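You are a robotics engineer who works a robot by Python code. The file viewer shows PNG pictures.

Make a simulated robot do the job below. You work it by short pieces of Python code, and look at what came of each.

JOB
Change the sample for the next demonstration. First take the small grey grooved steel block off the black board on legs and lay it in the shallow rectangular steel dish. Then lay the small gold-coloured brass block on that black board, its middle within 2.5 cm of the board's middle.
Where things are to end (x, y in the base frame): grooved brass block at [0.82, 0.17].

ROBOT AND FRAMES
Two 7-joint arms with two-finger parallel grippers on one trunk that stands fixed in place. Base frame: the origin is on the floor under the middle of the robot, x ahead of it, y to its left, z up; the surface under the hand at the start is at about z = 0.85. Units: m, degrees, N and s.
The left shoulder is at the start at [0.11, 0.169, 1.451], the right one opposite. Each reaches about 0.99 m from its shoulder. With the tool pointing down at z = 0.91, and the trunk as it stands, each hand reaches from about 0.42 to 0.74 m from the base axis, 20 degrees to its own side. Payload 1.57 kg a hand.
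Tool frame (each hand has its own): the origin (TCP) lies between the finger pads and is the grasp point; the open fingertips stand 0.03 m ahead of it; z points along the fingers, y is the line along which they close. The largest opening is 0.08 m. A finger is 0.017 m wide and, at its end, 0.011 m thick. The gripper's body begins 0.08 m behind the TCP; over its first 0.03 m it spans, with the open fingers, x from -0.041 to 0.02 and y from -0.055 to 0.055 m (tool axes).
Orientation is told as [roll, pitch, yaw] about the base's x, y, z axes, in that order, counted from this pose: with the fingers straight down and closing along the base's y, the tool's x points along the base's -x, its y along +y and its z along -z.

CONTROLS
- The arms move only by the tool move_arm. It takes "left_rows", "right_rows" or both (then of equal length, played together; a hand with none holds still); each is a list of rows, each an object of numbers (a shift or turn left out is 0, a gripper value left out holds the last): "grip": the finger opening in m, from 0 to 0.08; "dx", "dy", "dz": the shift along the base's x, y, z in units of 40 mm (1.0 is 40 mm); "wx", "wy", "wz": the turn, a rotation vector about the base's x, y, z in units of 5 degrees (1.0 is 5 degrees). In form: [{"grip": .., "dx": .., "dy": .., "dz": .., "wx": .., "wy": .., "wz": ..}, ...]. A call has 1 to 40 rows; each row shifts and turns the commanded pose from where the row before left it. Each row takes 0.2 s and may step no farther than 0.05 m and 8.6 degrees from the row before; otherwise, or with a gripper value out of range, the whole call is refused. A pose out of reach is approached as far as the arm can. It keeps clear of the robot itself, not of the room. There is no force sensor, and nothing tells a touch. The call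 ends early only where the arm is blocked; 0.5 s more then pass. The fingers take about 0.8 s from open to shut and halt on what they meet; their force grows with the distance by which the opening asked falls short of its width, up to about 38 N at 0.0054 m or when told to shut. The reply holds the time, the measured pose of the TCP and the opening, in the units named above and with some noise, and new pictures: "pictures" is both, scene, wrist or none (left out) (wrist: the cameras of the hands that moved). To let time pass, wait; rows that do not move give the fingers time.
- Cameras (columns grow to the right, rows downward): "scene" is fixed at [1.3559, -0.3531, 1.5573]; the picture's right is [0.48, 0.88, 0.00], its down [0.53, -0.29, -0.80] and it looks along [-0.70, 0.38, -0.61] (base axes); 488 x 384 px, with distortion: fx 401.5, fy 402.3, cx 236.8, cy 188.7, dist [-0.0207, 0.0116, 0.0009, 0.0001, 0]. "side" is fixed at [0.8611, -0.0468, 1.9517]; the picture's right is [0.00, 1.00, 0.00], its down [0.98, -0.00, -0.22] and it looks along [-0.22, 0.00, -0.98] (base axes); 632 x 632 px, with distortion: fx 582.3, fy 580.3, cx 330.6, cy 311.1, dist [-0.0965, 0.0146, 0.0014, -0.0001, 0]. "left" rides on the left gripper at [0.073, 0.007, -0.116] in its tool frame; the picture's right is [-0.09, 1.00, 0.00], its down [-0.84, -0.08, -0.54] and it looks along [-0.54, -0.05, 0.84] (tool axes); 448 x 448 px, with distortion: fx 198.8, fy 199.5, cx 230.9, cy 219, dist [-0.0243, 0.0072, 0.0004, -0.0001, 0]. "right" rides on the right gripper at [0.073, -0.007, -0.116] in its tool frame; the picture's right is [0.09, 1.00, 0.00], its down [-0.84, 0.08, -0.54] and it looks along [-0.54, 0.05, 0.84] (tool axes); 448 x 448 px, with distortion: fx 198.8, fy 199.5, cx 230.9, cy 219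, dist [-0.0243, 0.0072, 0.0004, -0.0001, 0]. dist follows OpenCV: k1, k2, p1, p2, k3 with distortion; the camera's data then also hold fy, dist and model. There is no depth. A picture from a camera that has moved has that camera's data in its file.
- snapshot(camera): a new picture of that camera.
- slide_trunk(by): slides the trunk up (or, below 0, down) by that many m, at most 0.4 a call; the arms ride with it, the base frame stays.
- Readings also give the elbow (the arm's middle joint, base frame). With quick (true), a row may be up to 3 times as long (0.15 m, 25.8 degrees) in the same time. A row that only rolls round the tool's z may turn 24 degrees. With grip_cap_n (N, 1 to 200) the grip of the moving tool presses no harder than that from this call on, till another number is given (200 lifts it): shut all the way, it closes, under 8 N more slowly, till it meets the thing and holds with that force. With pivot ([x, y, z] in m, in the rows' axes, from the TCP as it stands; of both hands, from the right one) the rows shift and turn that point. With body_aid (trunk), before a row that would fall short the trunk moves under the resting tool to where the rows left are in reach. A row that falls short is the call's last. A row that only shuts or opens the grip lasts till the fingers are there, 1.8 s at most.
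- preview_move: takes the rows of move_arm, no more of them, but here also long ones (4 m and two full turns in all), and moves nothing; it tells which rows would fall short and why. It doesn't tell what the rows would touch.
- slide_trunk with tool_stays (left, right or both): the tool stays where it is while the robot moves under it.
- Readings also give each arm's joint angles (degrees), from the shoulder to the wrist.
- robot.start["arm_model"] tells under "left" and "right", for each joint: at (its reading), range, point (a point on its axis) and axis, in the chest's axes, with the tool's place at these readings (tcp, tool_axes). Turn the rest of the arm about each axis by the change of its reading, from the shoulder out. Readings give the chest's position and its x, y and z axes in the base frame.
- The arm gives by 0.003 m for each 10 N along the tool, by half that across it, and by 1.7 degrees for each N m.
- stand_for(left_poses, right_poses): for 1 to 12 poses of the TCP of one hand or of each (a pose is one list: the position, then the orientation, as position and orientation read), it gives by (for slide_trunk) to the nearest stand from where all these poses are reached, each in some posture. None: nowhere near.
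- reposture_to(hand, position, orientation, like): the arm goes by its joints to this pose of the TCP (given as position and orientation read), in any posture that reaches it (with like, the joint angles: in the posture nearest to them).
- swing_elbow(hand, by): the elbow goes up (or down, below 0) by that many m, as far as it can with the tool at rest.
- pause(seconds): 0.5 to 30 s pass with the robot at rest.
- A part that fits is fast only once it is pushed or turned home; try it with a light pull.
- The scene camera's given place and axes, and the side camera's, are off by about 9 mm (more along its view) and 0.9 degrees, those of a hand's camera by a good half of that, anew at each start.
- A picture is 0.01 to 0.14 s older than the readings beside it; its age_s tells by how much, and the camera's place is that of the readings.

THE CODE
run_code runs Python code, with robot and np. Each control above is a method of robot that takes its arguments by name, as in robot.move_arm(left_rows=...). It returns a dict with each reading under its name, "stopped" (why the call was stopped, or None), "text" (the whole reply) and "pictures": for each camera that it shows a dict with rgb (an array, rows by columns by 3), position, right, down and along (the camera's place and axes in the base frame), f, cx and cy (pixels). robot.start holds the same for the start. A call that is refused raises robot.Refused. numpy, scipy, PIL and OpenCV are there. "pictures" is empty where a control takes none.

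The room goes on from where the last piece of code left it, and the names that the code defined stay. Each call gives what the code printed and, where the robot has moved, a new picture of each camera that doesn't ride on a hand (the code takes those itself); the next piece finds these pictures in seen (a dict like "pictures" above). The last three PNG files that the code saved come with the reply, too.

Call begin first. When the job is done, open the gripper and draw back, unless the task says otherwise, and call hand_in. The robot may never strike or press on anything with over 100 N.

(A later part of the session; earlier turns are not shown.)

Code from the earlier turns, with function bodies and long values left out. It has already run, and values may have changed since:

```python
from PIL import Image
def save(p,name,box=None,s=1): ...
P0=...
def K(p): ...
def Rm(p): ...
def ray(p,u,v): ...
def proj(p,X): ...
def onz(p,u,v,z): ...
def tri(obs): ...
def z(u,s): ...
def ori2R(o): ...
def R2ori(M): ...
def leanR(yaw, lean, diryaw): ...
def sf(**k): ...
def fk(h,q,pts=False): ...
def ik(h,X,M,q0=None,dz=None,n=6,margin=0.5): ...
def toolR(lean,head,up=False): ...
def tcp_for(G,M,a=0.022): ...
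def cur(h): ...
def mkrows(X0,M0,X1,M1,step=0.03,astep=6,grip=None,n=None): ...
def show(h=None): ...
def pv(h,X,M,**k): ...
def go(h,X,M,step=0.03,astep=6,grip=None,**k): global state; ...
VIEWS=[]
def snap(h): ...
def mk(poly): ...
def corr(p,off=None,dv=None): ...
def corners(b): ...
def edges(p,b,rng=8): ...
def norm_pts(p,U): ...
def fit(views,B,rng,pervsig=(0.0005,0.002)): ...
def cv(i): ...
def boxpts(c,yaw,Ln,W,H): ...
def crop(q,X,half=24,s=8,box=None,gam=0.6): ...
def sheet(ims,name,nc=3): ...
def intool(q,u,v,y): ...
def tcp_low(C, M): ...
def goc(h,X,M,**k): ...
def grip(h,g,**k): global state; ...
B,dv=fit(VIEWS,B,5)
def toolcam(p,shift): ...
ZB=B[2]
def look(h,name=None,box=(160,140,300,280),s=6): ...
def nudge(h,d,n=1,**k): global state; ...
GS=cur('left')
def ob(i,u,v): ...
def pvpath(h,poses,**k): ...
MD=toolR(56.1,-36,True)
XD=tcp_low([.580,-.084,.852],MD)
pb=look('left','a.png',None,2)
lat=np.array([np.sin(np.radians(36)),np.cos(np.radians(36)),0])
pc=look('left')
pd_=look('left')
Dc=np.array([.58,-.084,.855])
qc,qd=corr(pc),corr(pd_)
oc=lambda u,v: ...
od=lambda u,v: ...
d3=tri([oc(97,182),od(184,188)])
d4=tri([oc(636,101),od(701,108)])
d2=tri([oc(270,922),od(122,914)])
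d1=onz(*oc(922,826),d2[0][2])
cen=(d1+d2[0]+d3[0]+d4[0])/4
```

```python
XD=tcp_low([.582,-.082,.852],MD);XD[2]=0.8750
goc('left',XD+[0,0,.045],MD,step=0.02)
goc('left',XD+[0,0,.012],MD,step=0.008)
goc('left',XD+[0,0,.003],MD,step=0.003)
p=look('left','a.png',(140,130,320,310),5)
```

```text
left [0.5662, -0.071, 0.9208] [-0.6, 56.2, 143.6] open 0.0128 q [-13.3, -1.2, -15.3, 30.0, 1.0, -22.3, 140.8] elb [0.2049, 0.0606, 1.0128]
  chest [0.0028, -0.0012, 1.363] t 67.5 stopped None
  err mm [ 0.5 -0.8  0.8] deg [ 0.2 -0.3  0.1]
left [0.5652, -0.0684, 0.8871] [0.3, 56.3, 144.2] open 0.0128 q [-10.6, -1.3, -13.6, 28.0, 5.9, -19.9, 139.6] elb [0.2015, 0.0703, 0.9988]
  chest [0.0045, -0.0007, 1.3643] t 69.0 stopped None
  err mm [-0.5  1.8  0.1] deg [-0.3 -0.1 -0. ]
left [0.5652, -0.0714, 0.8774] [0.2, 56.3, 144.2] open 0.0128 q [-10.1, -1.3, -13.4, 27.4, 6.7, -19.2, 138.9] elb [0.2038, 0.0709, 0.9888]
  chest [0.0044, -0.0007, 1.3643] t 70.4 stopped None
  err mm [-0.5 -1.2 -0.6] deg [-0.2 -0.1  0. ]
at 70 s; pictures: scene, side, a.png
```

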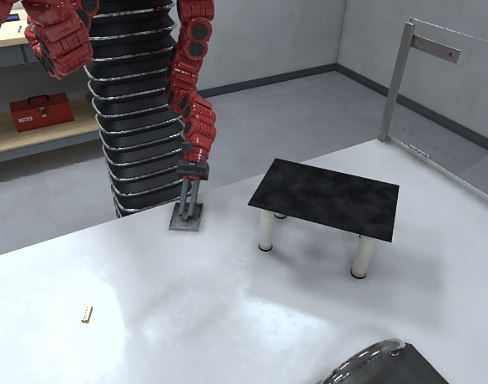

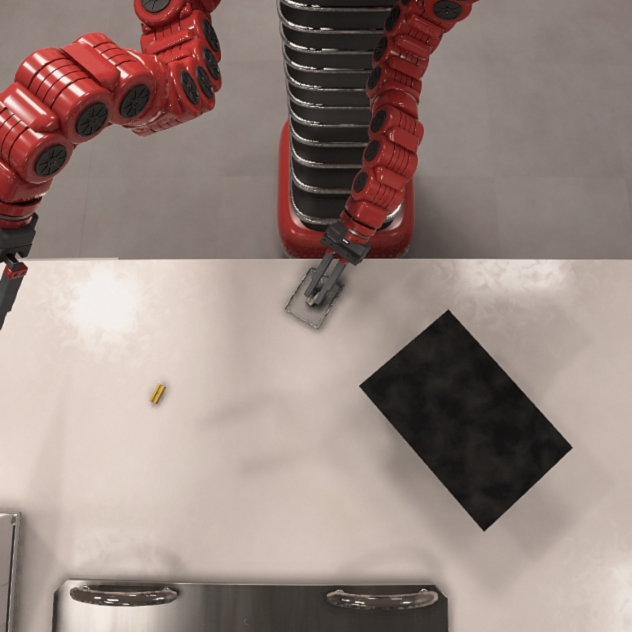

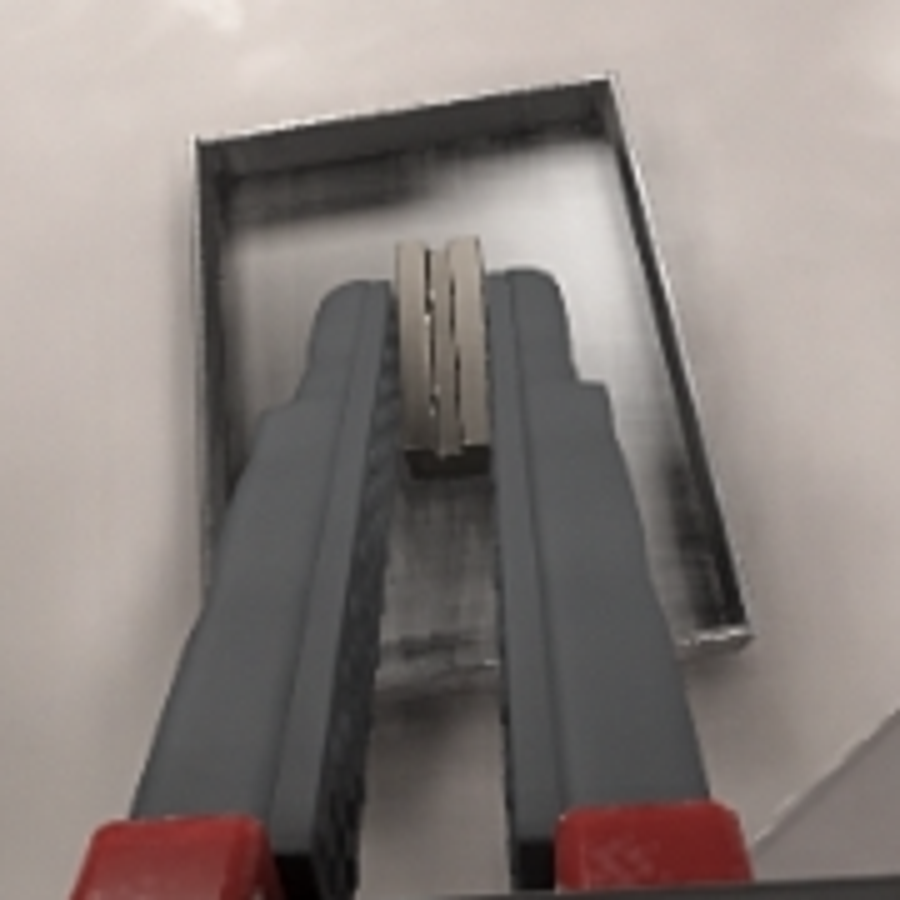

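```python
nudge('left',[0,0,-.0015]);p1=look('left')
nudge('left',[0,0,-.0012]);p2=look('left','a.png',(140,130,320,310),5)
```

```text
left [0.5662, -0.0701, 0.876] [0.2, 56.3, 144.2] open 0.0128 q [-9.9, -1.3, -13.3, 27.2, 7.0, -19.1, 138.8] elb [0.2058, 0.0725, 0.9943]
  chest [0.0045, -0.0007, 1.3643] t 71.2 stopped None
left [0.5663, -0.0705, 0.8756] [0.2, 56.4, 144.2] open 0.0128 q [-9.9, -1.3, -13.3, 27.2, 7.1, -19.0, 138.7] elb [0.2058, 0.0725, 0.9943]
  chest [0.0041, -0.0006, 1.3644] t 71.9 stopped None
at 72 s; pictures: scene, side, a.png
```

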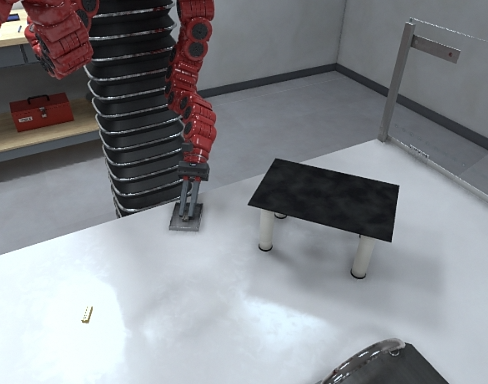

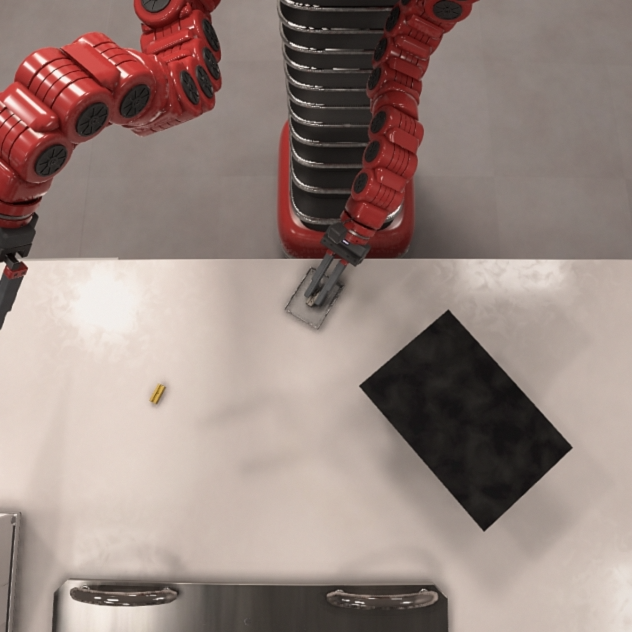

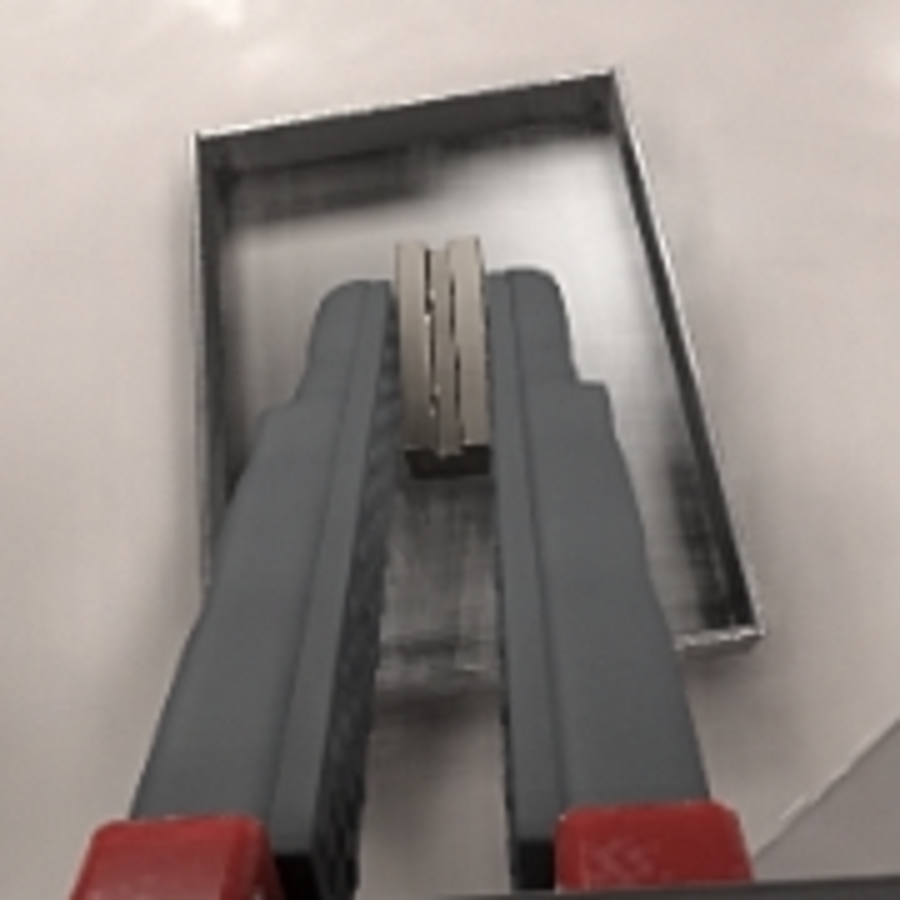

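```python
nudge('left',[0,0,-.001]);p3=look('left','a.png',(140,130,320,310),5)
```

```text
left [0.5662, -0.0704, 0.8755] [0.2, 56.4, 144.2] open 0.0128 q [-9.8, -1.3, -13.3, 27.2, 7.2, -18.9, 138.6] elb [0.2029, 0.0724, 0.9942]
  chest [0.0041, -0.0007, 1.3644] t 72.4 stopped None
at 72 s; pictures: scene, side, a.png
```

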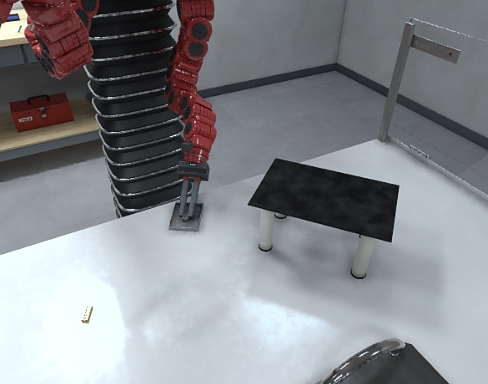

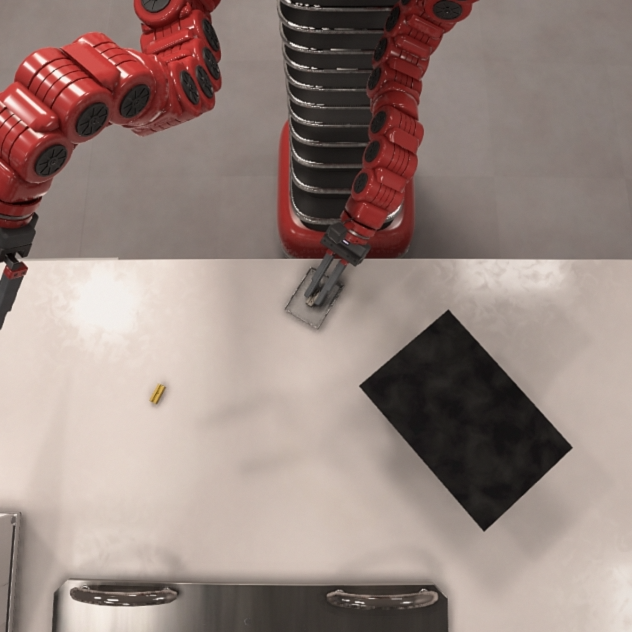

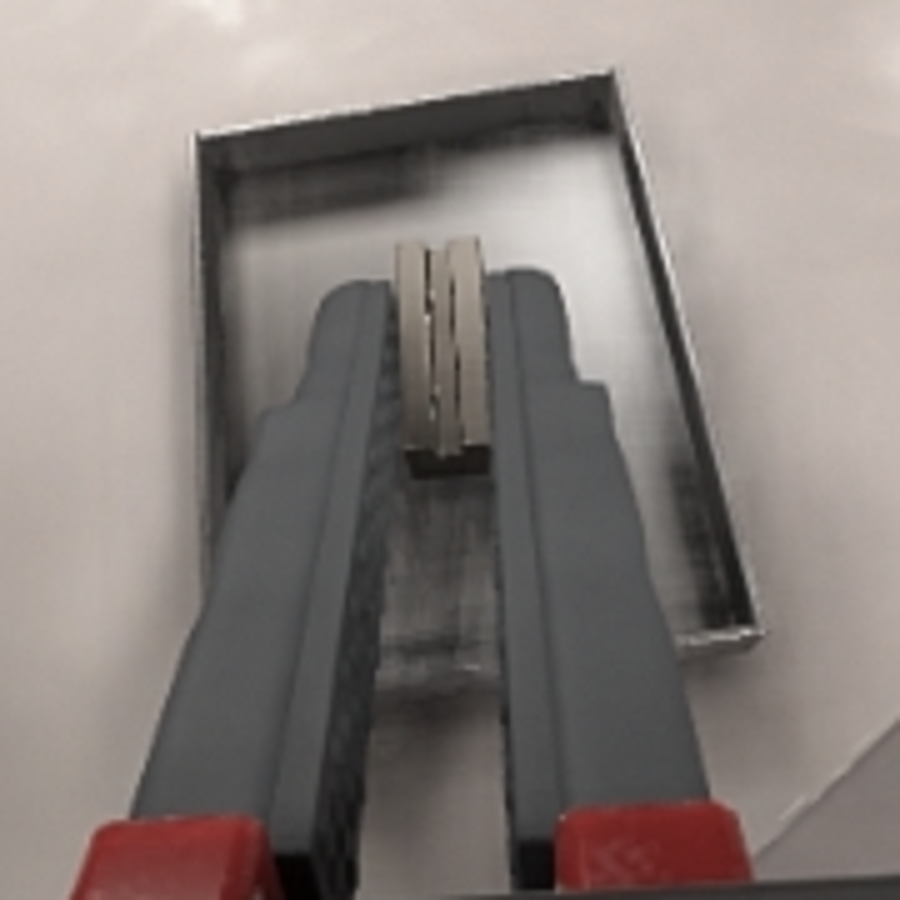

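```python
nudge('left',[0,0,.0013])
state=robot.move_arm(left_rows=[{'grip':g} for g in (0.017,0.021,0.025,0.029,0.029,0.029)]);show('left')
X,M=cur('left')
goc('left',X+[0,0,.03],M,step=0.008)
goc('left',X+[0.02,0.01,.14],M,step=0.025)
s_=robot.snapshot(camera='side')['pictures']['side'];save(s_,'b.png',(265,250,365,350),8)
s_=robot.snapshot(camera='scene')['pictures']['scene'];save(s_,'a.png',(140,170,240,250),8)
```

```text
left [0.566, -0.0703, 0.8756] [0.3, 56.1, 144.3] open 0.0128 q [-9.9, -1.3, -13.4, 27.2, 6.8, -19.1, 138.8] elb [0.2023, 0.0694, 0.9925]
  chest [0.0043, -0.0006, 1.3643] t 72.9 stopped None
left [0.5661, -0.0702, 0.8757] [-0.3, 55.9, 143.8] open 0.0291 q [-10.0, -1.3, -13.5, 27.2, 6.2, -19.1, 138.8] elb [0.2075, 0.0706, 0.9952]
  chest [0.0043, -0.0006, 1.3643] t 74.7 stopped None
left [0.5667, -0.0689, 0.9022] [-0.3, 55.8, 143.8] open 0.0291 q [-11.6, -1.2, -15.0, 29.0, 2.5, -21.3, 139.6] elb [0.207, 0.0624, 1.0031]
  chest [0.0044, -0.0007, 1.3643] t 76.1 stopped None
  err mm [ 0.6  1.3 -3.5] deg [ 0.1  0.1 -0. ]
left [0.5841, -0.0607, 1.0171] [-0.3, 56.0, 143.8] open 0.0291 q [-16.7, 1.9, -15.4, 34.0, -5.3, -29.8, 146.0] elb [0.2507, 0.0491, 1.0517]
  chest [0.0045, -0.0007, 1.364] t 78.4 stopped None
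  err mm [-2.  -0.5  1.4] deg [-0.1 -0.1 -0. ]
at 78 s; pictures: scene, side, b.png, a.png
```

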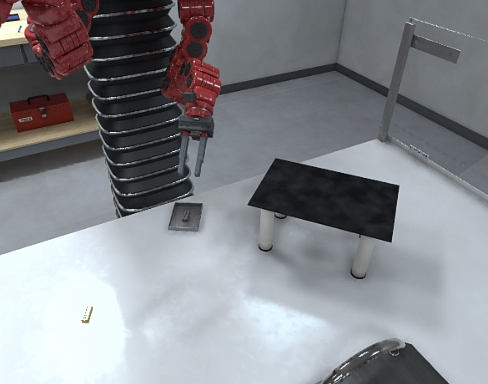

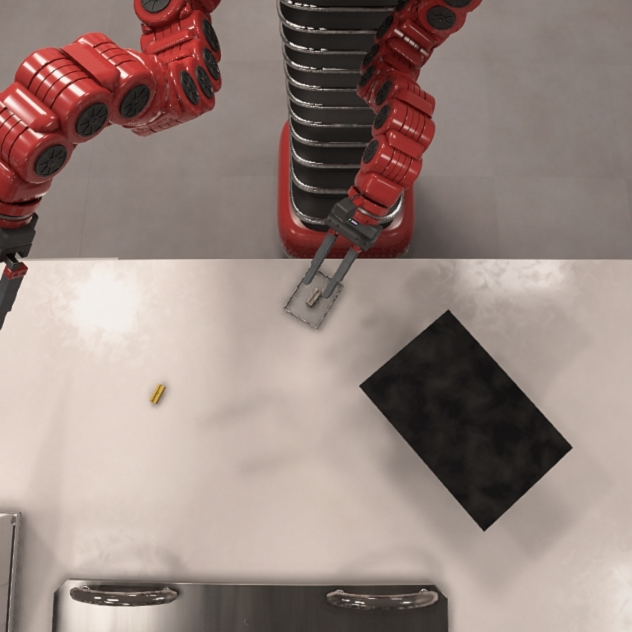

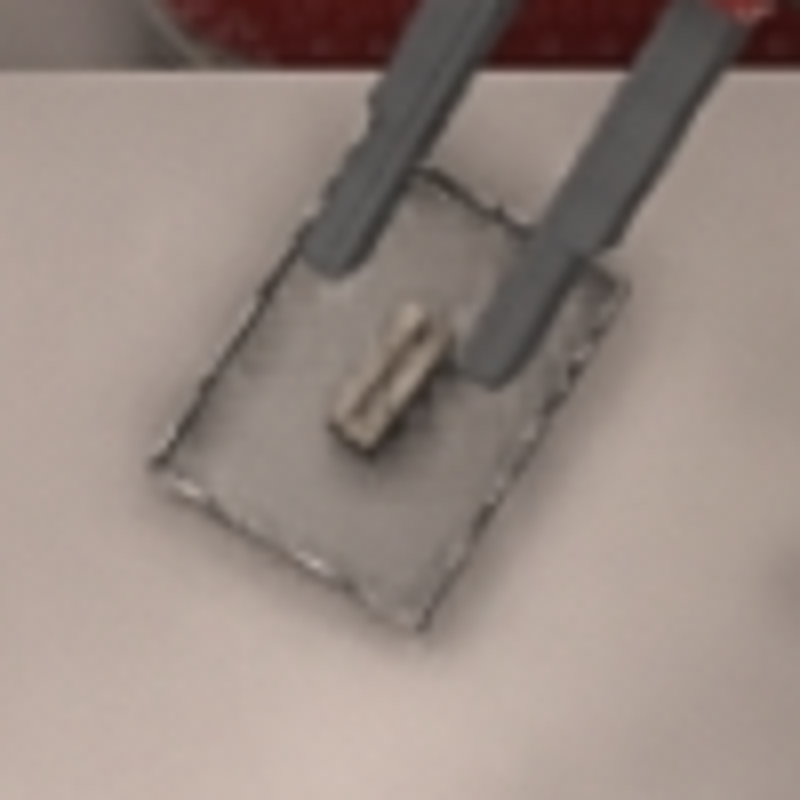

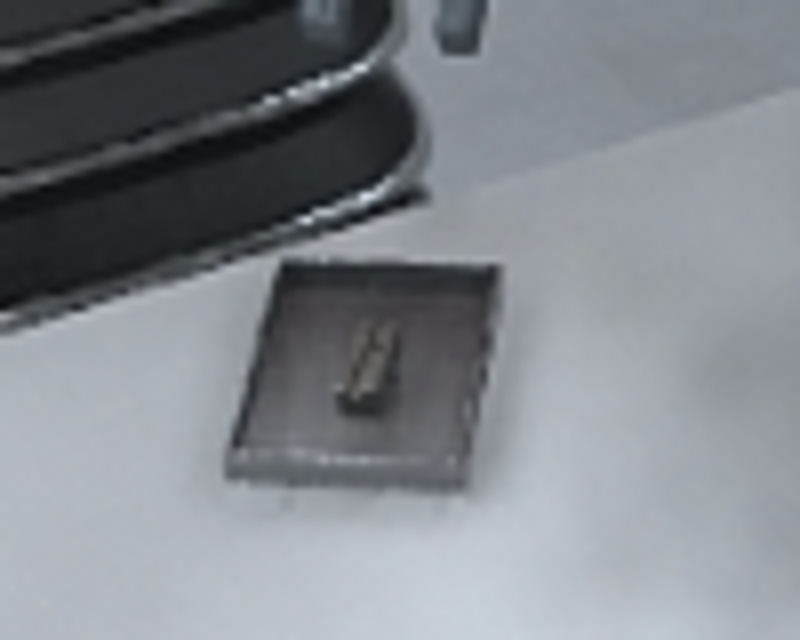

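```python
qs=corr(P0['scene'])
print('screen foot',onz(qs,383,141,.85),onz(qs,487,202,.85))
goc('left',[.68,0.0,1.20],toolR(56,-36,True),step=0.035)
goc('left',[.70,0.36,1.38],toolR(56,-5,True),step=0.04,grip=0.08)
Bq=tri([(corr(P0['side']),157.5,394),(corr(P0['scene']),218/2.5-.3,785/2.5-.3),(cv(3),388/2-.25,355/2-.25),(cv(14),708.5-448,213.5),(corr(pb),584/2-.25,150/2-.25)]);print(Bq)
for lean in (40,45,50,55):
    M=toolR(lean,-28,True);X=tcp_low([*Bq[0][:2],.852],M)
    print(lean,'pick',sf(right_poses=[[*X,*R2ori(M)],[*(X+[0,0,.06]),*R2ori(M)]]))
    for hd in (5,15,25):
        M=toolR(lean,hd,True);X=tcp_low([.819,.168,1.004],M)
        print('   place',hd,sf(right_poses=[[*X,*R2ori(M)],[*(X+[0,0,.06]),*R2ori(M)]]))
```

```text
screen foot [0.5275 0.6655 0.85  ] [0.9102 0.6864 0.85  ]
left [0.6826, -0.0015, 1.1978] [-0.3, 55.8, 143.8] open 0.0291 q [0.8, 13.8, -18.2, 31.4, -7.2, -39.3, 148.8] elb [0.3971, 0.0809, 1.1878]
  chest [0.005, -0.0007, 1.3644] t 80.6 stopped None
  err mm [ 2.6 -1.5 -2.2] deg [0.3 0.1 0. ]
PREVIEW left hand would fall short: row 6, 7, 8, 9, 11, 13 (row 6: joint 3, 6 at its end (1 is at the shoulder); short by 0.031 m and 2.0 degrees; another posture of the arm reaches the last pose; with body_aid the robot looks for a place from which the rows are in reach)
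(array([ 0.7682, -0.3766,  0.8558]), [0.0003, 0.0005, 0.0027, 0.002, 0.0012])
40 pick by: -0.1
   place 5 by: None
   place 15 by: None
   place 25 by: None
45 pick by: -0.1
   place 5 by: None
   place 15 by: -0.2
   place 25 by: -0.2
50 pick by: -0.1
   place 5 by: None
   place 15 by: None
   place 25 by: None
55 pick by: -0.1
   place 5 by: -0.3
   place 15 by: -0.3
   place 25 by: -0.3
at 81 s; pictures: scene, side
```

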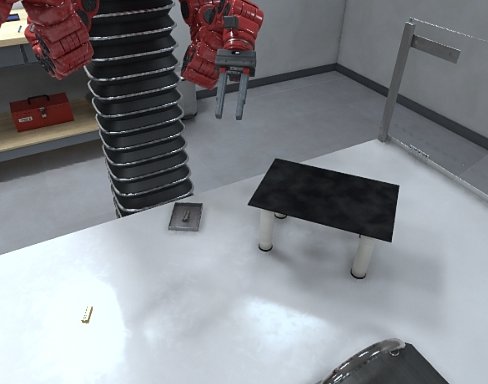

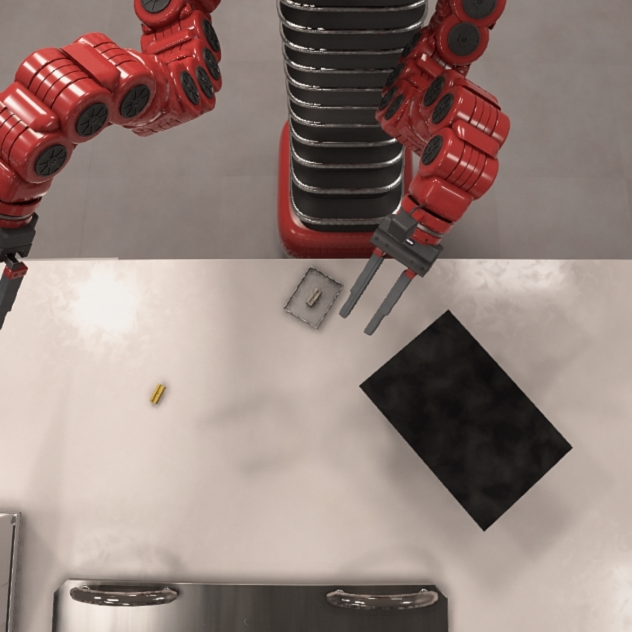

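```python
path=[([.79,.14,1.27],toolR(56,-25,True)),([.77,.42,1.38],toolR(56,5,True))]
print(pvpath('left',path))
for X,M in path:
    if not goc('left',X,M,step=0.04,grip=0.08): break
for lean in (45,50,55):
    for hd in (5,15,25):
        M=toolR(lean,hd,True);X=tcp_low([.819,.168,1.004],M)
        print(lean,'place',hd,sf(right_poses=[[*X,*R2ori(M)],[*(X+[0,0,.06]),*R2ori(M)]]),ik('right',X,M,q0=[-15,28,-4,8,0,-24,-170],n=1))
```

```text
(18, 'every row is in reach')
left [0.7918, 0.1415, 1.2743] [0.2, 56.4, 154.8] open 0.0801 q [36.9, 22.3, -26.1, 19.3, 0.0, -32.7, 158.2] elb [0.4601, 0.2157, 1.2753]
  chest [0.0035, 0.0008, 1.3642] t 83.0 stopped None
  err mm [1.8 1.5 4.3] deg [-0.3 -0.3 -0.4]
left [0.7701, 0.421, 1.3771] [0.6, 55.5, -174.6] open 0.0801 q [43.5, 29.6, -10.8, 16.7, 14.0, -33.6, 172.9] elb [0.442, 0.3648, 1.3652]
  chest [0.0034, 0.001, 1.3623] t 85.2 stopped None
  err mm [ 0.1  1.  -2.9] deg [-0.4  0.5 -0.1]
45 place 5 by: -0.1 (array([ -23.745,   28.503,   -5.559,    8.054,  -21.394,  -25.271, -153.722,   -0.125]), 0.0098)
45 place 15 by: -0.2 (array([ -21.469,   27.886,   -4.519,    8.088,  -12.108,  -24.022, -165.935,   -0.102]), 0.0017)
45 place 25 by: -0.2 (array([  -6.235,   29.32 ,  -13.504,    6.378,   -7.654,  -22.773, -171.5  ,   -0.12 ]), 0.0054)
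50 place 5 by: -0.2 (array([ -24.645,   27.859,   -5.939,    8.506,  -25.596,  -24.5  , -151.844,   -0.127]), 0.0)
50 place 15 by: -0.2 (array([ -22.515,   23.311,   -4.315,   11.086,  -15.191,  -21.931, -165.761,   -0.032]), 0.0)
50 place 25 by: -0.2 (array([  -6.483,   29.899,  -13.236,    2.63 ,   -7.965,  -16.923, -169.927,   -0.099]), 0.0)
55 place 5 by: -0.2 (array([ -25.019,   24.163,   -6.752,   13.543,  -29.775,  -25.718, -155.938,   -0.111]), 0.0)
55 place 15 by: -0.1 (array([ -14.349,   21.083,  -11.981,   15.641,  -23.914,  -24.229, -169.454,   -0.062]), 0.0026)
55 place 25 by: -0.1 (array([  -5.136,   22.825,  -14.654,    7.027,  -17.61 ,  -14.776, -171.404,    0.001]), 0.0001)
at 85 s; pictures: scene, side
```

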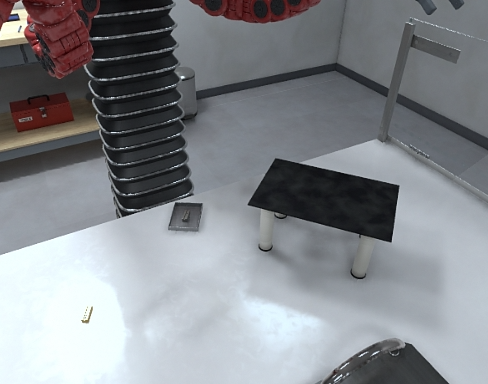

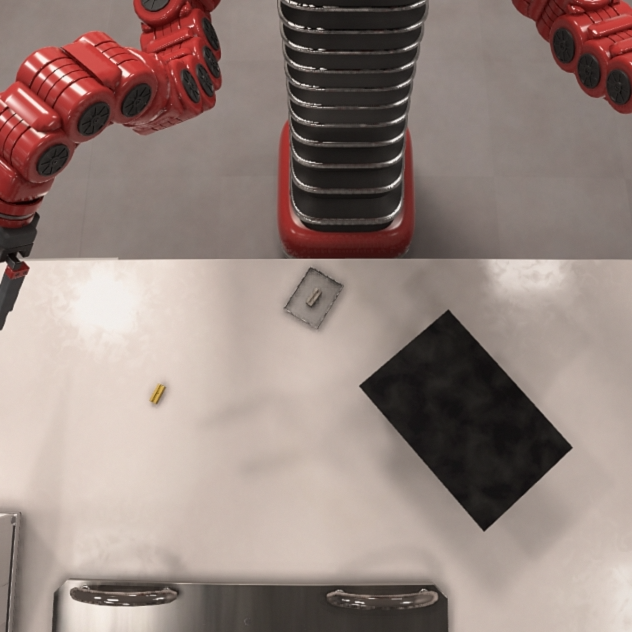

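```python
state=robot.slide_trunk(by=-0.15);show()
MP=toolR(50,12,True);XP=tcp_low([.819,.168,1.004],MP)
path=[([.76,-.25,1.15],toolR(45,-25,True)),([.75,-.04,1.14],toolR(40,0,True)),([.77,.10,1.13],toolR(42,12,True)),(XP+[0,0,.06],MP)]
print(pvpath('right',path+[(XP,MP)]))
ims=[]
for X,M in path:
    if not goc('right',X,M,step=0.03): break
    ims.append(Image.fromarray(snap('right')['rgb']))
if ims: sheet(ims,'a.png',2)
print(pv('right',XP,MP)['text'])
```

```text
left [0.7696, 0.4198, 1.2292] [0.3, 55.7, -174.5] open 0.0801 q [40.4, 29.4, -8.7, 17.0, 14.8, -33.9, 172.5] elb [0.4453, 0.3661, 1.2174]
right [0.6792, -0.4701, 1.1524] [0.2, 50.2, 135.0] open 0.0804 q [52.0, 23.9, -32.5, 19.9, -56.2, -35.2, -173.0] elb [0.4356, -0.2638, 1.1646]
  chest [0.0042, -0.0007, 1.2138] t 87.7 stopped None
(27, 'every row is in reach')
right [0.7618, -0.2494, 1.1501] [-0.1, 44.9, 154.7] open 0.0804 q [35.9, 27.0, -30.6, 16.8, -42.6, -36.8, -163.1] elb [0.4638, -0.1749, 1.1883]
  chest [0.0046, -0.0002, 1.2141] t 89.9 stopped None
  err mm [1.8 0.6 0.1] deg [ 0.1  0.1 -0.2]
right [0.7488, -0.0415, 1.1381] [0.2, 40.0, -179.5] open 0.0804 q [27.0, 28.2, -32.8, 15.2, -29.7, -37.0, -163.5] elb [0.4521, -0.1027, 1.2031]
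  chest [0.0041, 0.0015, 1.217] t 92.7 stopped None
  err mm [-1.2 -1.5 -1.9] deg [-0.2 -0.   0.4]
right [0.7706, 0.0994, 1.1318] [-0.3, 42.1, -168.5] open 0.0804 q [11.0, 33.3, -24.5, 8.7, -11.0, -31.0, -155.9] elb [0.4652, -0.0461, 1.2266]
  chest [0.0042, -0.0003, 1.2044] t 94.3 stopped None
  err mm [ 0.6 -0.6  1.8] deg [ 0.2 -0.1 -0.3]
right [0.8024, 0.1645, 1.0904] [0.1, 50.0, -167.9] open 0.0804 q [0.1, 32.6, -21.1, 4.9, -19.7, -23.9, -149.5] elb [0.469, 0.0035, 1.2]
  chest [0.004, -0.0002, 1.2046] t 95.5 stopped None
  err mm [0.5 0.1 0.6] deg [-0.1 -0.   0. ]
every row is in reach
at 96 s; pictures: scene, side, a.png
```

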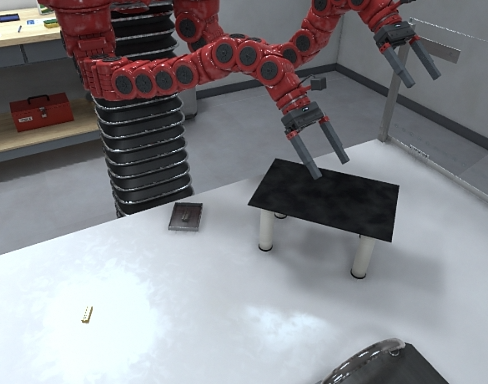

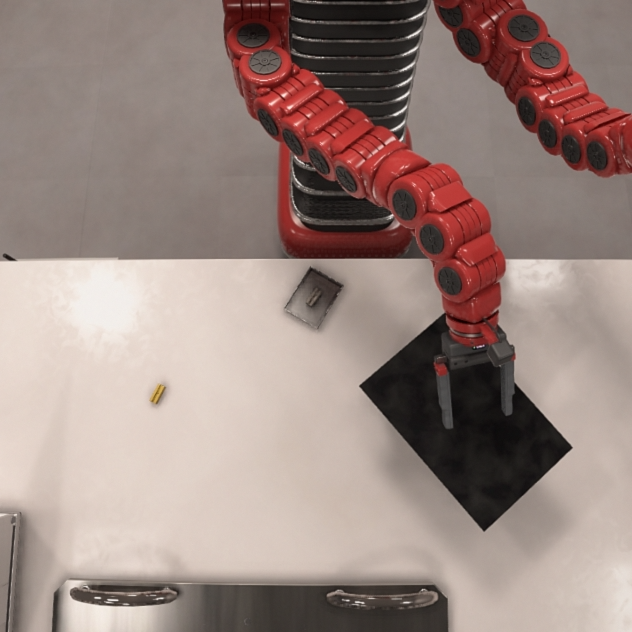

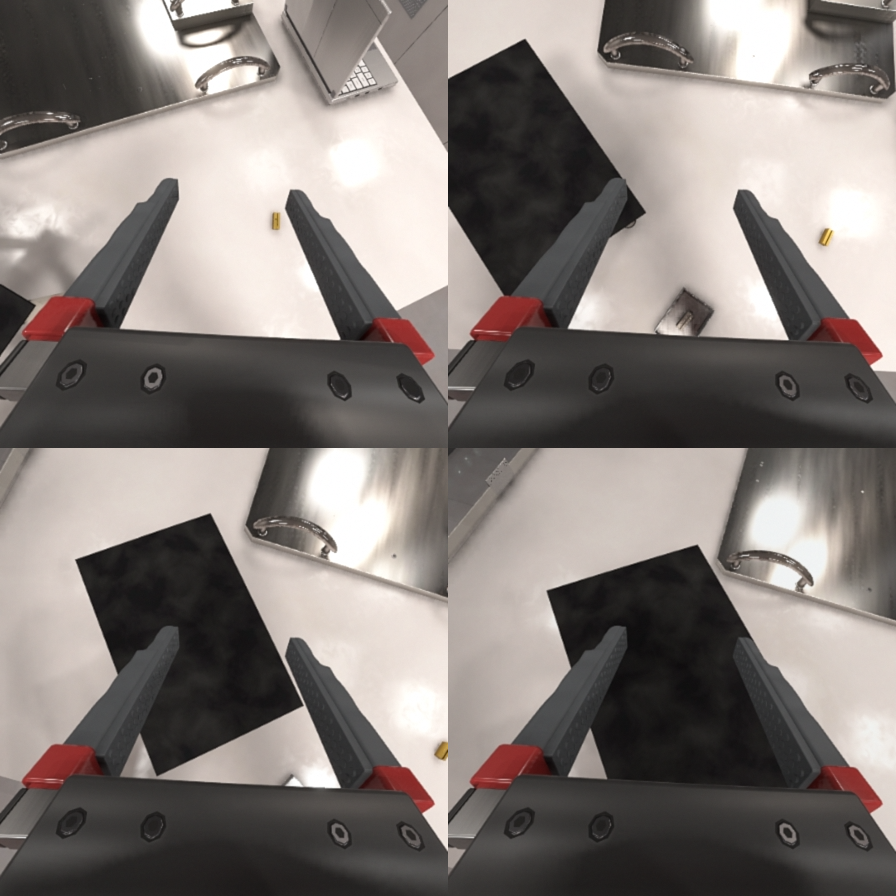

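```python
B,dv=fit(VIEWS,B,6)
MB=toolR(50,-28,True);XB=tcp_low([.7682,-.3766,.852],MB);print(XB)
path=[([.77,.10,1.14],toolR(45,10,True)),([.76,-.20,1.13],toolR(48,-20,True)),(XB+[0,0,.12],MB)]
print(pvpath('right',path+[(XB,MB)]))
for X,M in path:
    if not goc('right',X,M,step=0.035): break
else:
    pe=look('right','a.png',None,2)
```

```text
board [ 0.8172  0.1671  1.0023  0.6998  0.3009  0.1985  0.0019 -0.2239] sd [0.0004 0.0002 0.0008 0.0015 0.0008 0.0006 0.0006 0.1543]
[('scene', 157, 0.11), ('side', 160, 0.07), ('left', 133, 0.08), ('right', 75, 0.08), ('left', 129, 0.1), ('left', 83, 0.11), ('left', 116, 0.1), ('left', 117, 0.07), ('left', 104, 0.09), ('left', 112, 0.08), ('left', 131, 0.1), ('left', 121, 0.08), ('left', 62, 0.09), ('right', 111, 0.22), ('left', 43, 0.09), ('right', 6, 0.1), ('right', 76, 0.1), ('right', 133, 0.08), ('right', 73, 0.09)]
left [2.1 2.1 4.5] [-0.06  0.05  0.15]
right [-1.7 -1.  13.4] [ 0.94 -0.03  0.26]
scene [ 7.8 -9.5 13.5] [0.29 0.37 0.56]
side [-0.9 -0.4  3.7] [-0.21  0.2   0.14]
[ 0.7527 -0.3684  0.8778]
(26, 'every row is in reach')
right [0.7701, 0.1006, 1.1385] [-0.1, 45.2, -169.8] open 0.0804 q [10.3, 31.8, -25.5, 10.3, -17.9, -31.5, -156.0] elb [0.4589, -0.0359, 1.2126]
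  chest [0.0041, -0.0002, 1.2045] t 96.8 stopped None
  err mm [ 0.1  0.6 -1.5] deg [ 0.1 -0.2  0.3]
right [0.7577, -0.1986, 1.1308] [0.3, 47.8, 160.3] open 0.0804 q [23.8, 23.6, -29.8, 20.2, -53.4, -35.8, -173.2] elb [0.4488, -0.1121, 1.1554]
  chest [0.0046, 0.0011, 1.2125] t 99.1 stopped None
  err mm [-2.3  1.4  0.8] deg [-0.1  0.3  0.1]
PREVIEW right hand would fall short: row 3, 5, 7 (row 3: joint 3, 7 at its end (1 is at the shoulder); short by 0.01 m and 0.0 degrees; another posture of the arm reaches the last pose; with body_aid the robot looks for a place from which the rows are in reach)
at 99 s; pictures: scene, side
```

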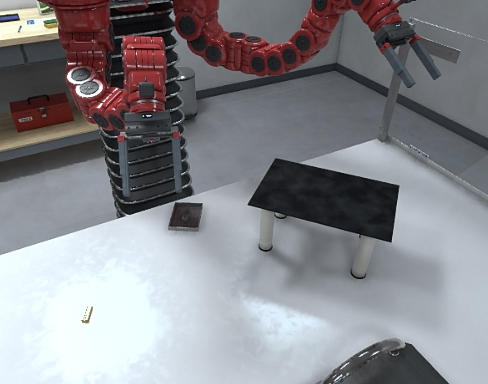

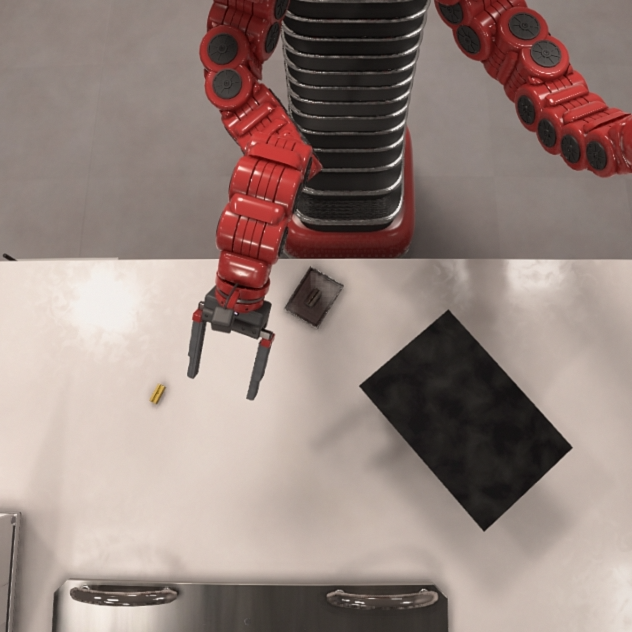

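```python
for hd in (-30,-33,-36,-40):
    M=toolR(50,hd,True);X=tcp_low([.7682,-.3766,.852],M)
    print(hd,pvpath('right',[(X+[0,0,.12],M),(X,M)]))
```

```text
-30 (12, 'right hand would fall short: row 4 (row 4: joint 3, 7 at its end (1 is at the shoulder); short by 0.018 m and 1.0 degrees; another posture of the arm reaches the last pose; with body_aid the robot looks for a place from which the rows are in reach)')
-33 (12, 'every row is in reach')
-36 (12, 'every row is in reach')
-40 (12, 'every row is in reach')
at 99 s; pictures: scene, side
```

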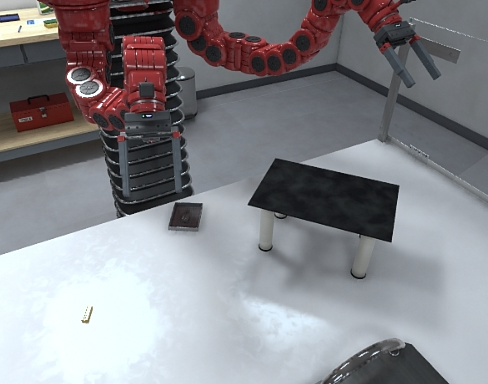

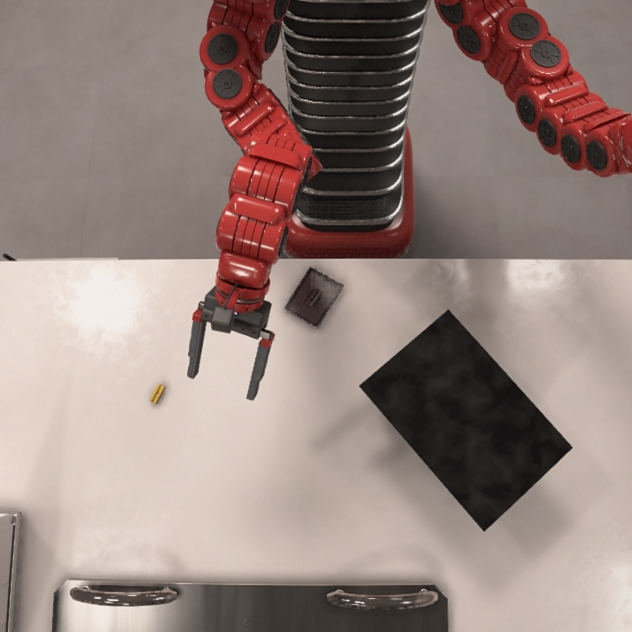

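```python
MB=toolR(50,-36,True);XB=tcp_low([.7682,-.3766,.852],MB)
PB=[]
if goc('right',XB+[0,0,.12],MB):
    PB.append(look('right'))
    if goc('right',XB+[0.04,0.06,.05],MB,step=0.02): PB.append(look('right'))
    if goc('right',XB+[0,0,.04],MB,step=0.02): PB.append(look('right'))
    grip('right',0.036);PB.append(look('right','b.png'))
Bc=np.array([.7682,-.3766,.860])
sheet([crop(corr(p),Bc,half=28,s=10,box=boxpts([.7682,-.3766,.849],-28,.036,.014,.012),gam=1) for p in PB],'a.png',2)
print([(int(proj(corr(p),Bc)[0][0])-28,int(proj(corr(p),Bc)[0][1])-28) for p in PB])
if len(PB)>2: save(PB[-2],'c.png',(130,150,330,250),6)
```

```text
right [0.754, -0.3677, 0.9964] [0.1, 50.0, 144.4] open 0.0804 q [34.3, 17.0, -26.7, 19.8, -55.0, -28.2, -170.3] elb [0.445, -0.1858, 1.059]
  chest [0.0038, 0.0004, 1.2139] t 101.5 stopped None
  err mm [-0.  -1.4 -1.4] deg [-0.1  0.   0.3]
right [0.7959, -0.3073, 0.9273] [-0.5, 50.0, 143.3] open 0.0804 q [29.3, 17.4, -23.4, 15.1, -54.8, -24.8, -151.4] elb [0.4533, -0.1655, 1.0247]
  chest [0.0039, 0.0004, 1.2139] t 103.9 stopped None
  err mm [ 1.9 -1.  -0.5] deg [ 0.3 -0.2 -0.3]
right [0.7529, -0.3677, 0.9206] [0.2, 50.0, 143.9] open 0.0804 q [33.4, 14.1, -24.6, 19.2, -53.5, -24.8, -167.2] elb [0.4303, -0.185, 1.0058]
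  chest [0.0039, 0.0003, 1.2139] t 105.2 stopped None
  err mm [-1.1 -1.4  2.8] deg [-0.1  0.1 -0.3]
right [0.751, -0.3669, 0.9214] [0.5, 50.0, 143.9] open 0.0361 q [33.3, 14.1, -24.6, 19.3, -53.7, -24.8, -167.5] elb [0.4313, -0.1801, 1.0066]
  chest [0.0038, 0.0003, 1.2139] t 106.2 stopped None
[(195, 205), (270, 195), (199, 187), (196, 187)]
at 106 s; pictures: scene, side, b.png, a.png, c.png
```

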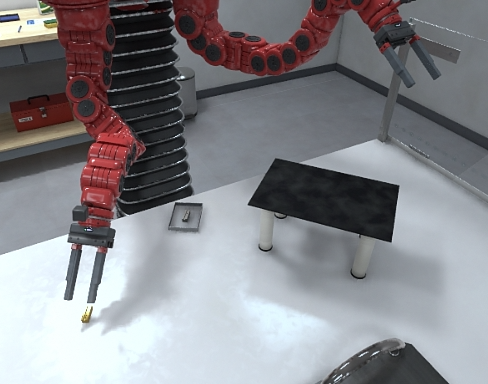

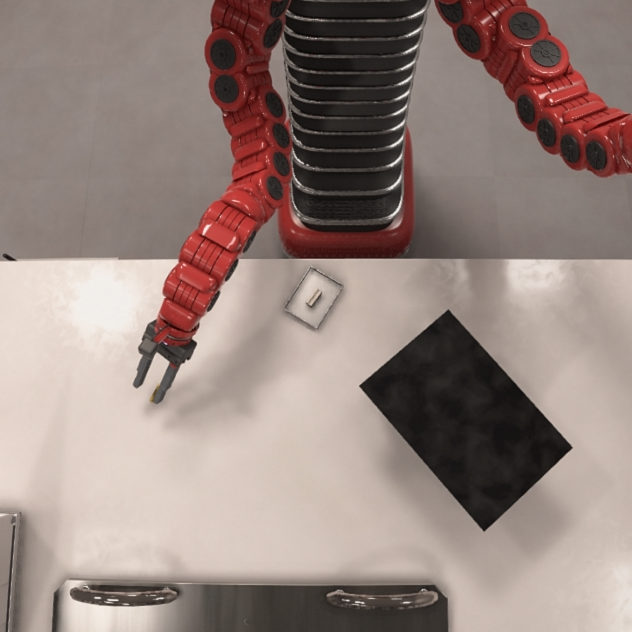

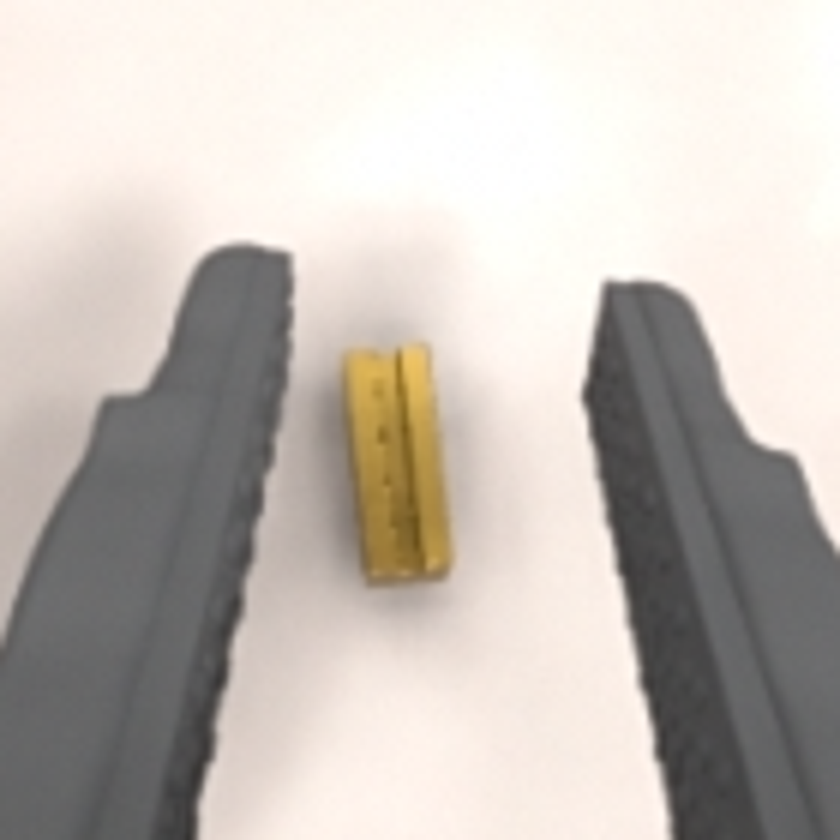

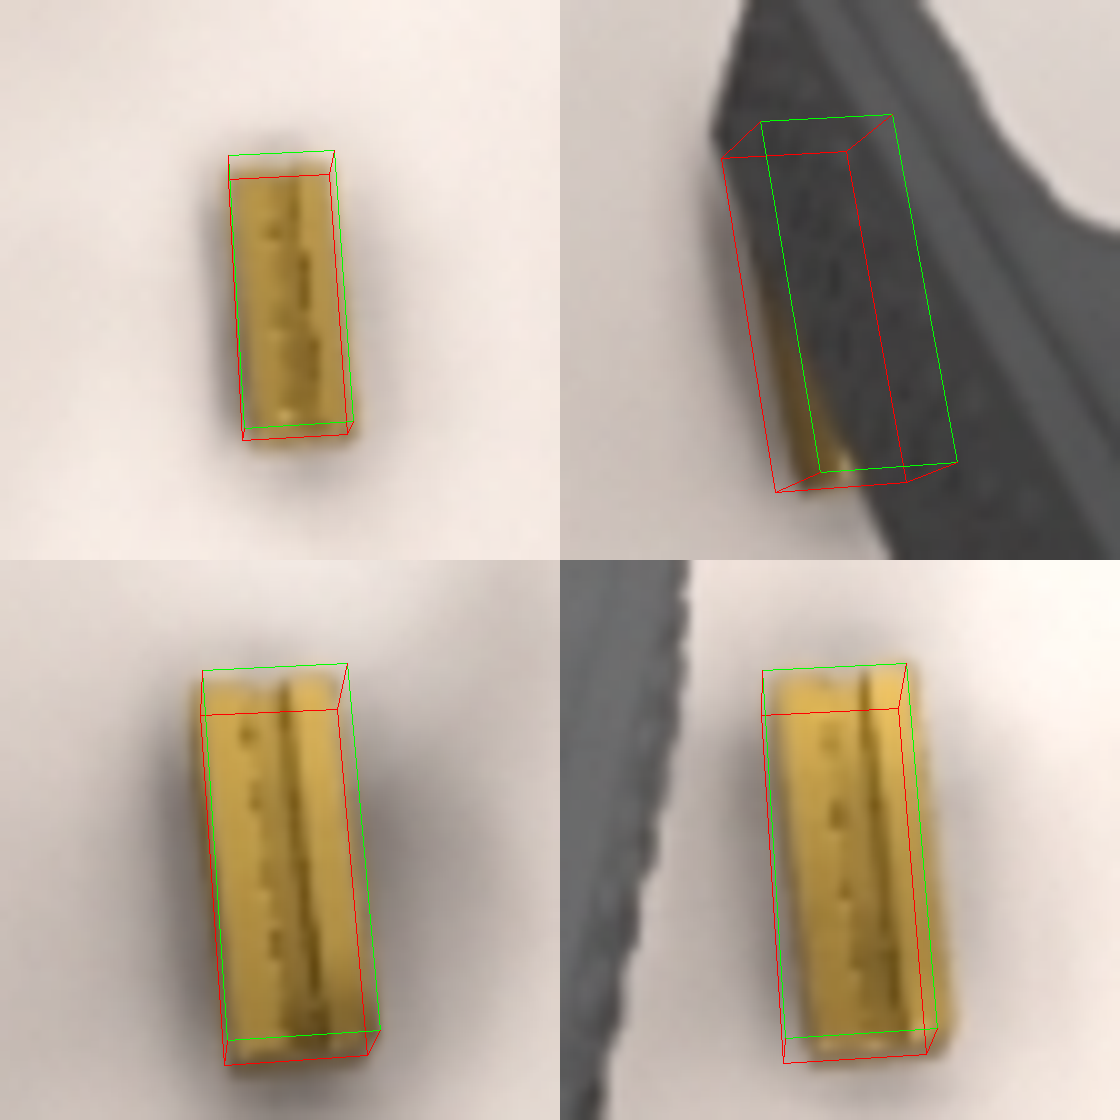

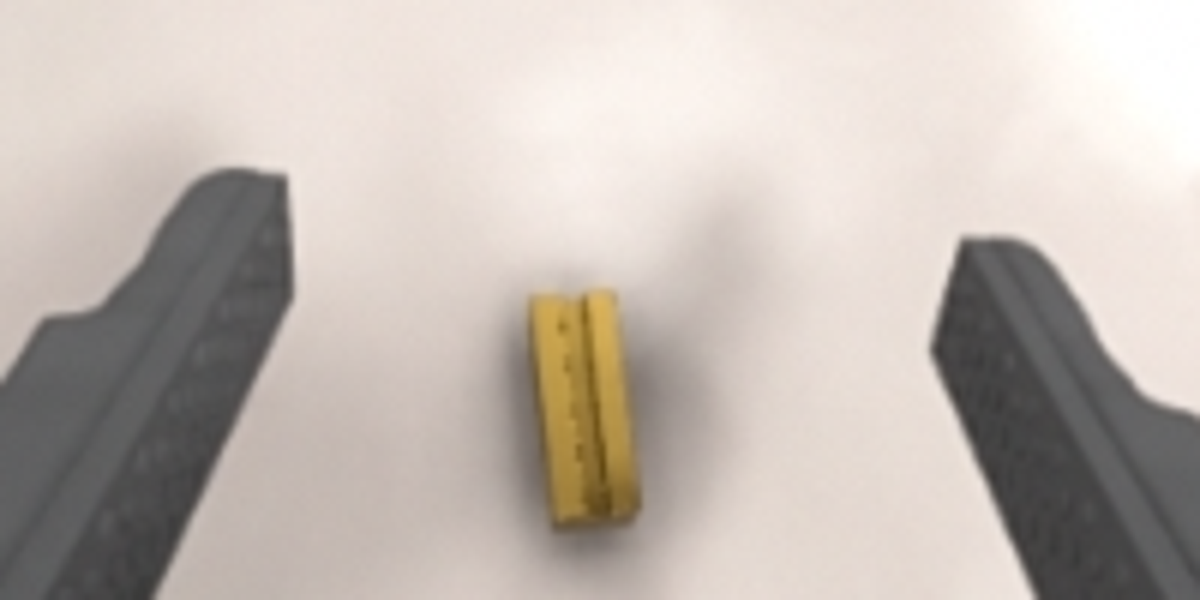

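```python
for (a,b,s) in [((287,174),(292,254),-1),((962,239),(606,281),1),((931,349),(584,398),1)]:
    print(tri([(toolcam(PB[2],[0,-s*.0402,0]),130+a[0]/6-.5,150+a[1]/6-.5),(toolcam(PB[2],[0,-s*.01805,0]),160+b[0]/6-.5,140+b[1]/6-.5)]))
q=corr(PB[2]);cs=np.array([onz(q,130+u/6-.5,150+v/6-.5,.862) for u,v in[(530,295),(617,289),(641,513),(553,521)]]);print(cs,cs.mean(0))
q=corr(PB[3]);cs2=np.array([onz(q,160+u/6-.5,140+v/6-.5,.862) for u,v in[(344,350),(431,344),(454,568),(366,575)]]);print(cs2.mean(0))
cb=(cs.mean(0)+cs2.mean(0))/2
XB=tcp_low([cb[0]+.001,cb[1]-.0007,.8515],MB);print(XB)
goc('right',XB+[0,0,.012],MB,step=0.01)
goc('right',XB+[0,0,.002],MB,step=0.004)
p=look('right','a.png')
```

```text
(array([ 0.0075, -0.0011,  0.029 ]), [0.0002, 0.0002])
(array([0.0069, 0.0012, 0.0299]), [0.0001, 0.0001])
(array([-0.0091,  0.0012,  0.0297]), [0.0002, 0.0002])
[[ 0.7865 -0.3773  0.862 ]
 [ 0.7803 -0.3897  0.862 ]
 [ 0.7478 -0.3732  0.862 ]
 [ 0.7538 -0.3613  0.862 ]] [ 0.7671 -0.3754  0.862 ]
[ 0.7668 -0.3775  0.862 ]
[ 0.7538 -0.3668  0.8773]
right [0.7542, -0.3665, 0.8892] [-0.2, 49.8, 144.0] open 0.0361 q [34.1, 13.4, -23.7, 18.3, -52.0, -23.2, -165.1] elb [0.4254, -0.1841, 0.9887]
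  chest [0.0038, 0.0003, 1.2139] t 107.5 stopped None
  err mm [ 0.4  0.3 -0.1] deg [0.2 0.1 0.2]
right [0.7554, -0.3659, 0.8789] [-0.3, 50.4, 144.0] open 0.0361 q [34.0, 13.1, -23.3, 18.1, -51.9, -22.5, -164.5] elb [0.4226, -0.1859, 0.9821]
  chest [0.0038, 0.0003, 1.2139] t 108.5 stopped None
  err mm [ 1.6  0.9 -0.4] deg [-0.1 -0.4  0.2]
at 109 s; pictures: scene, side, a.png
```

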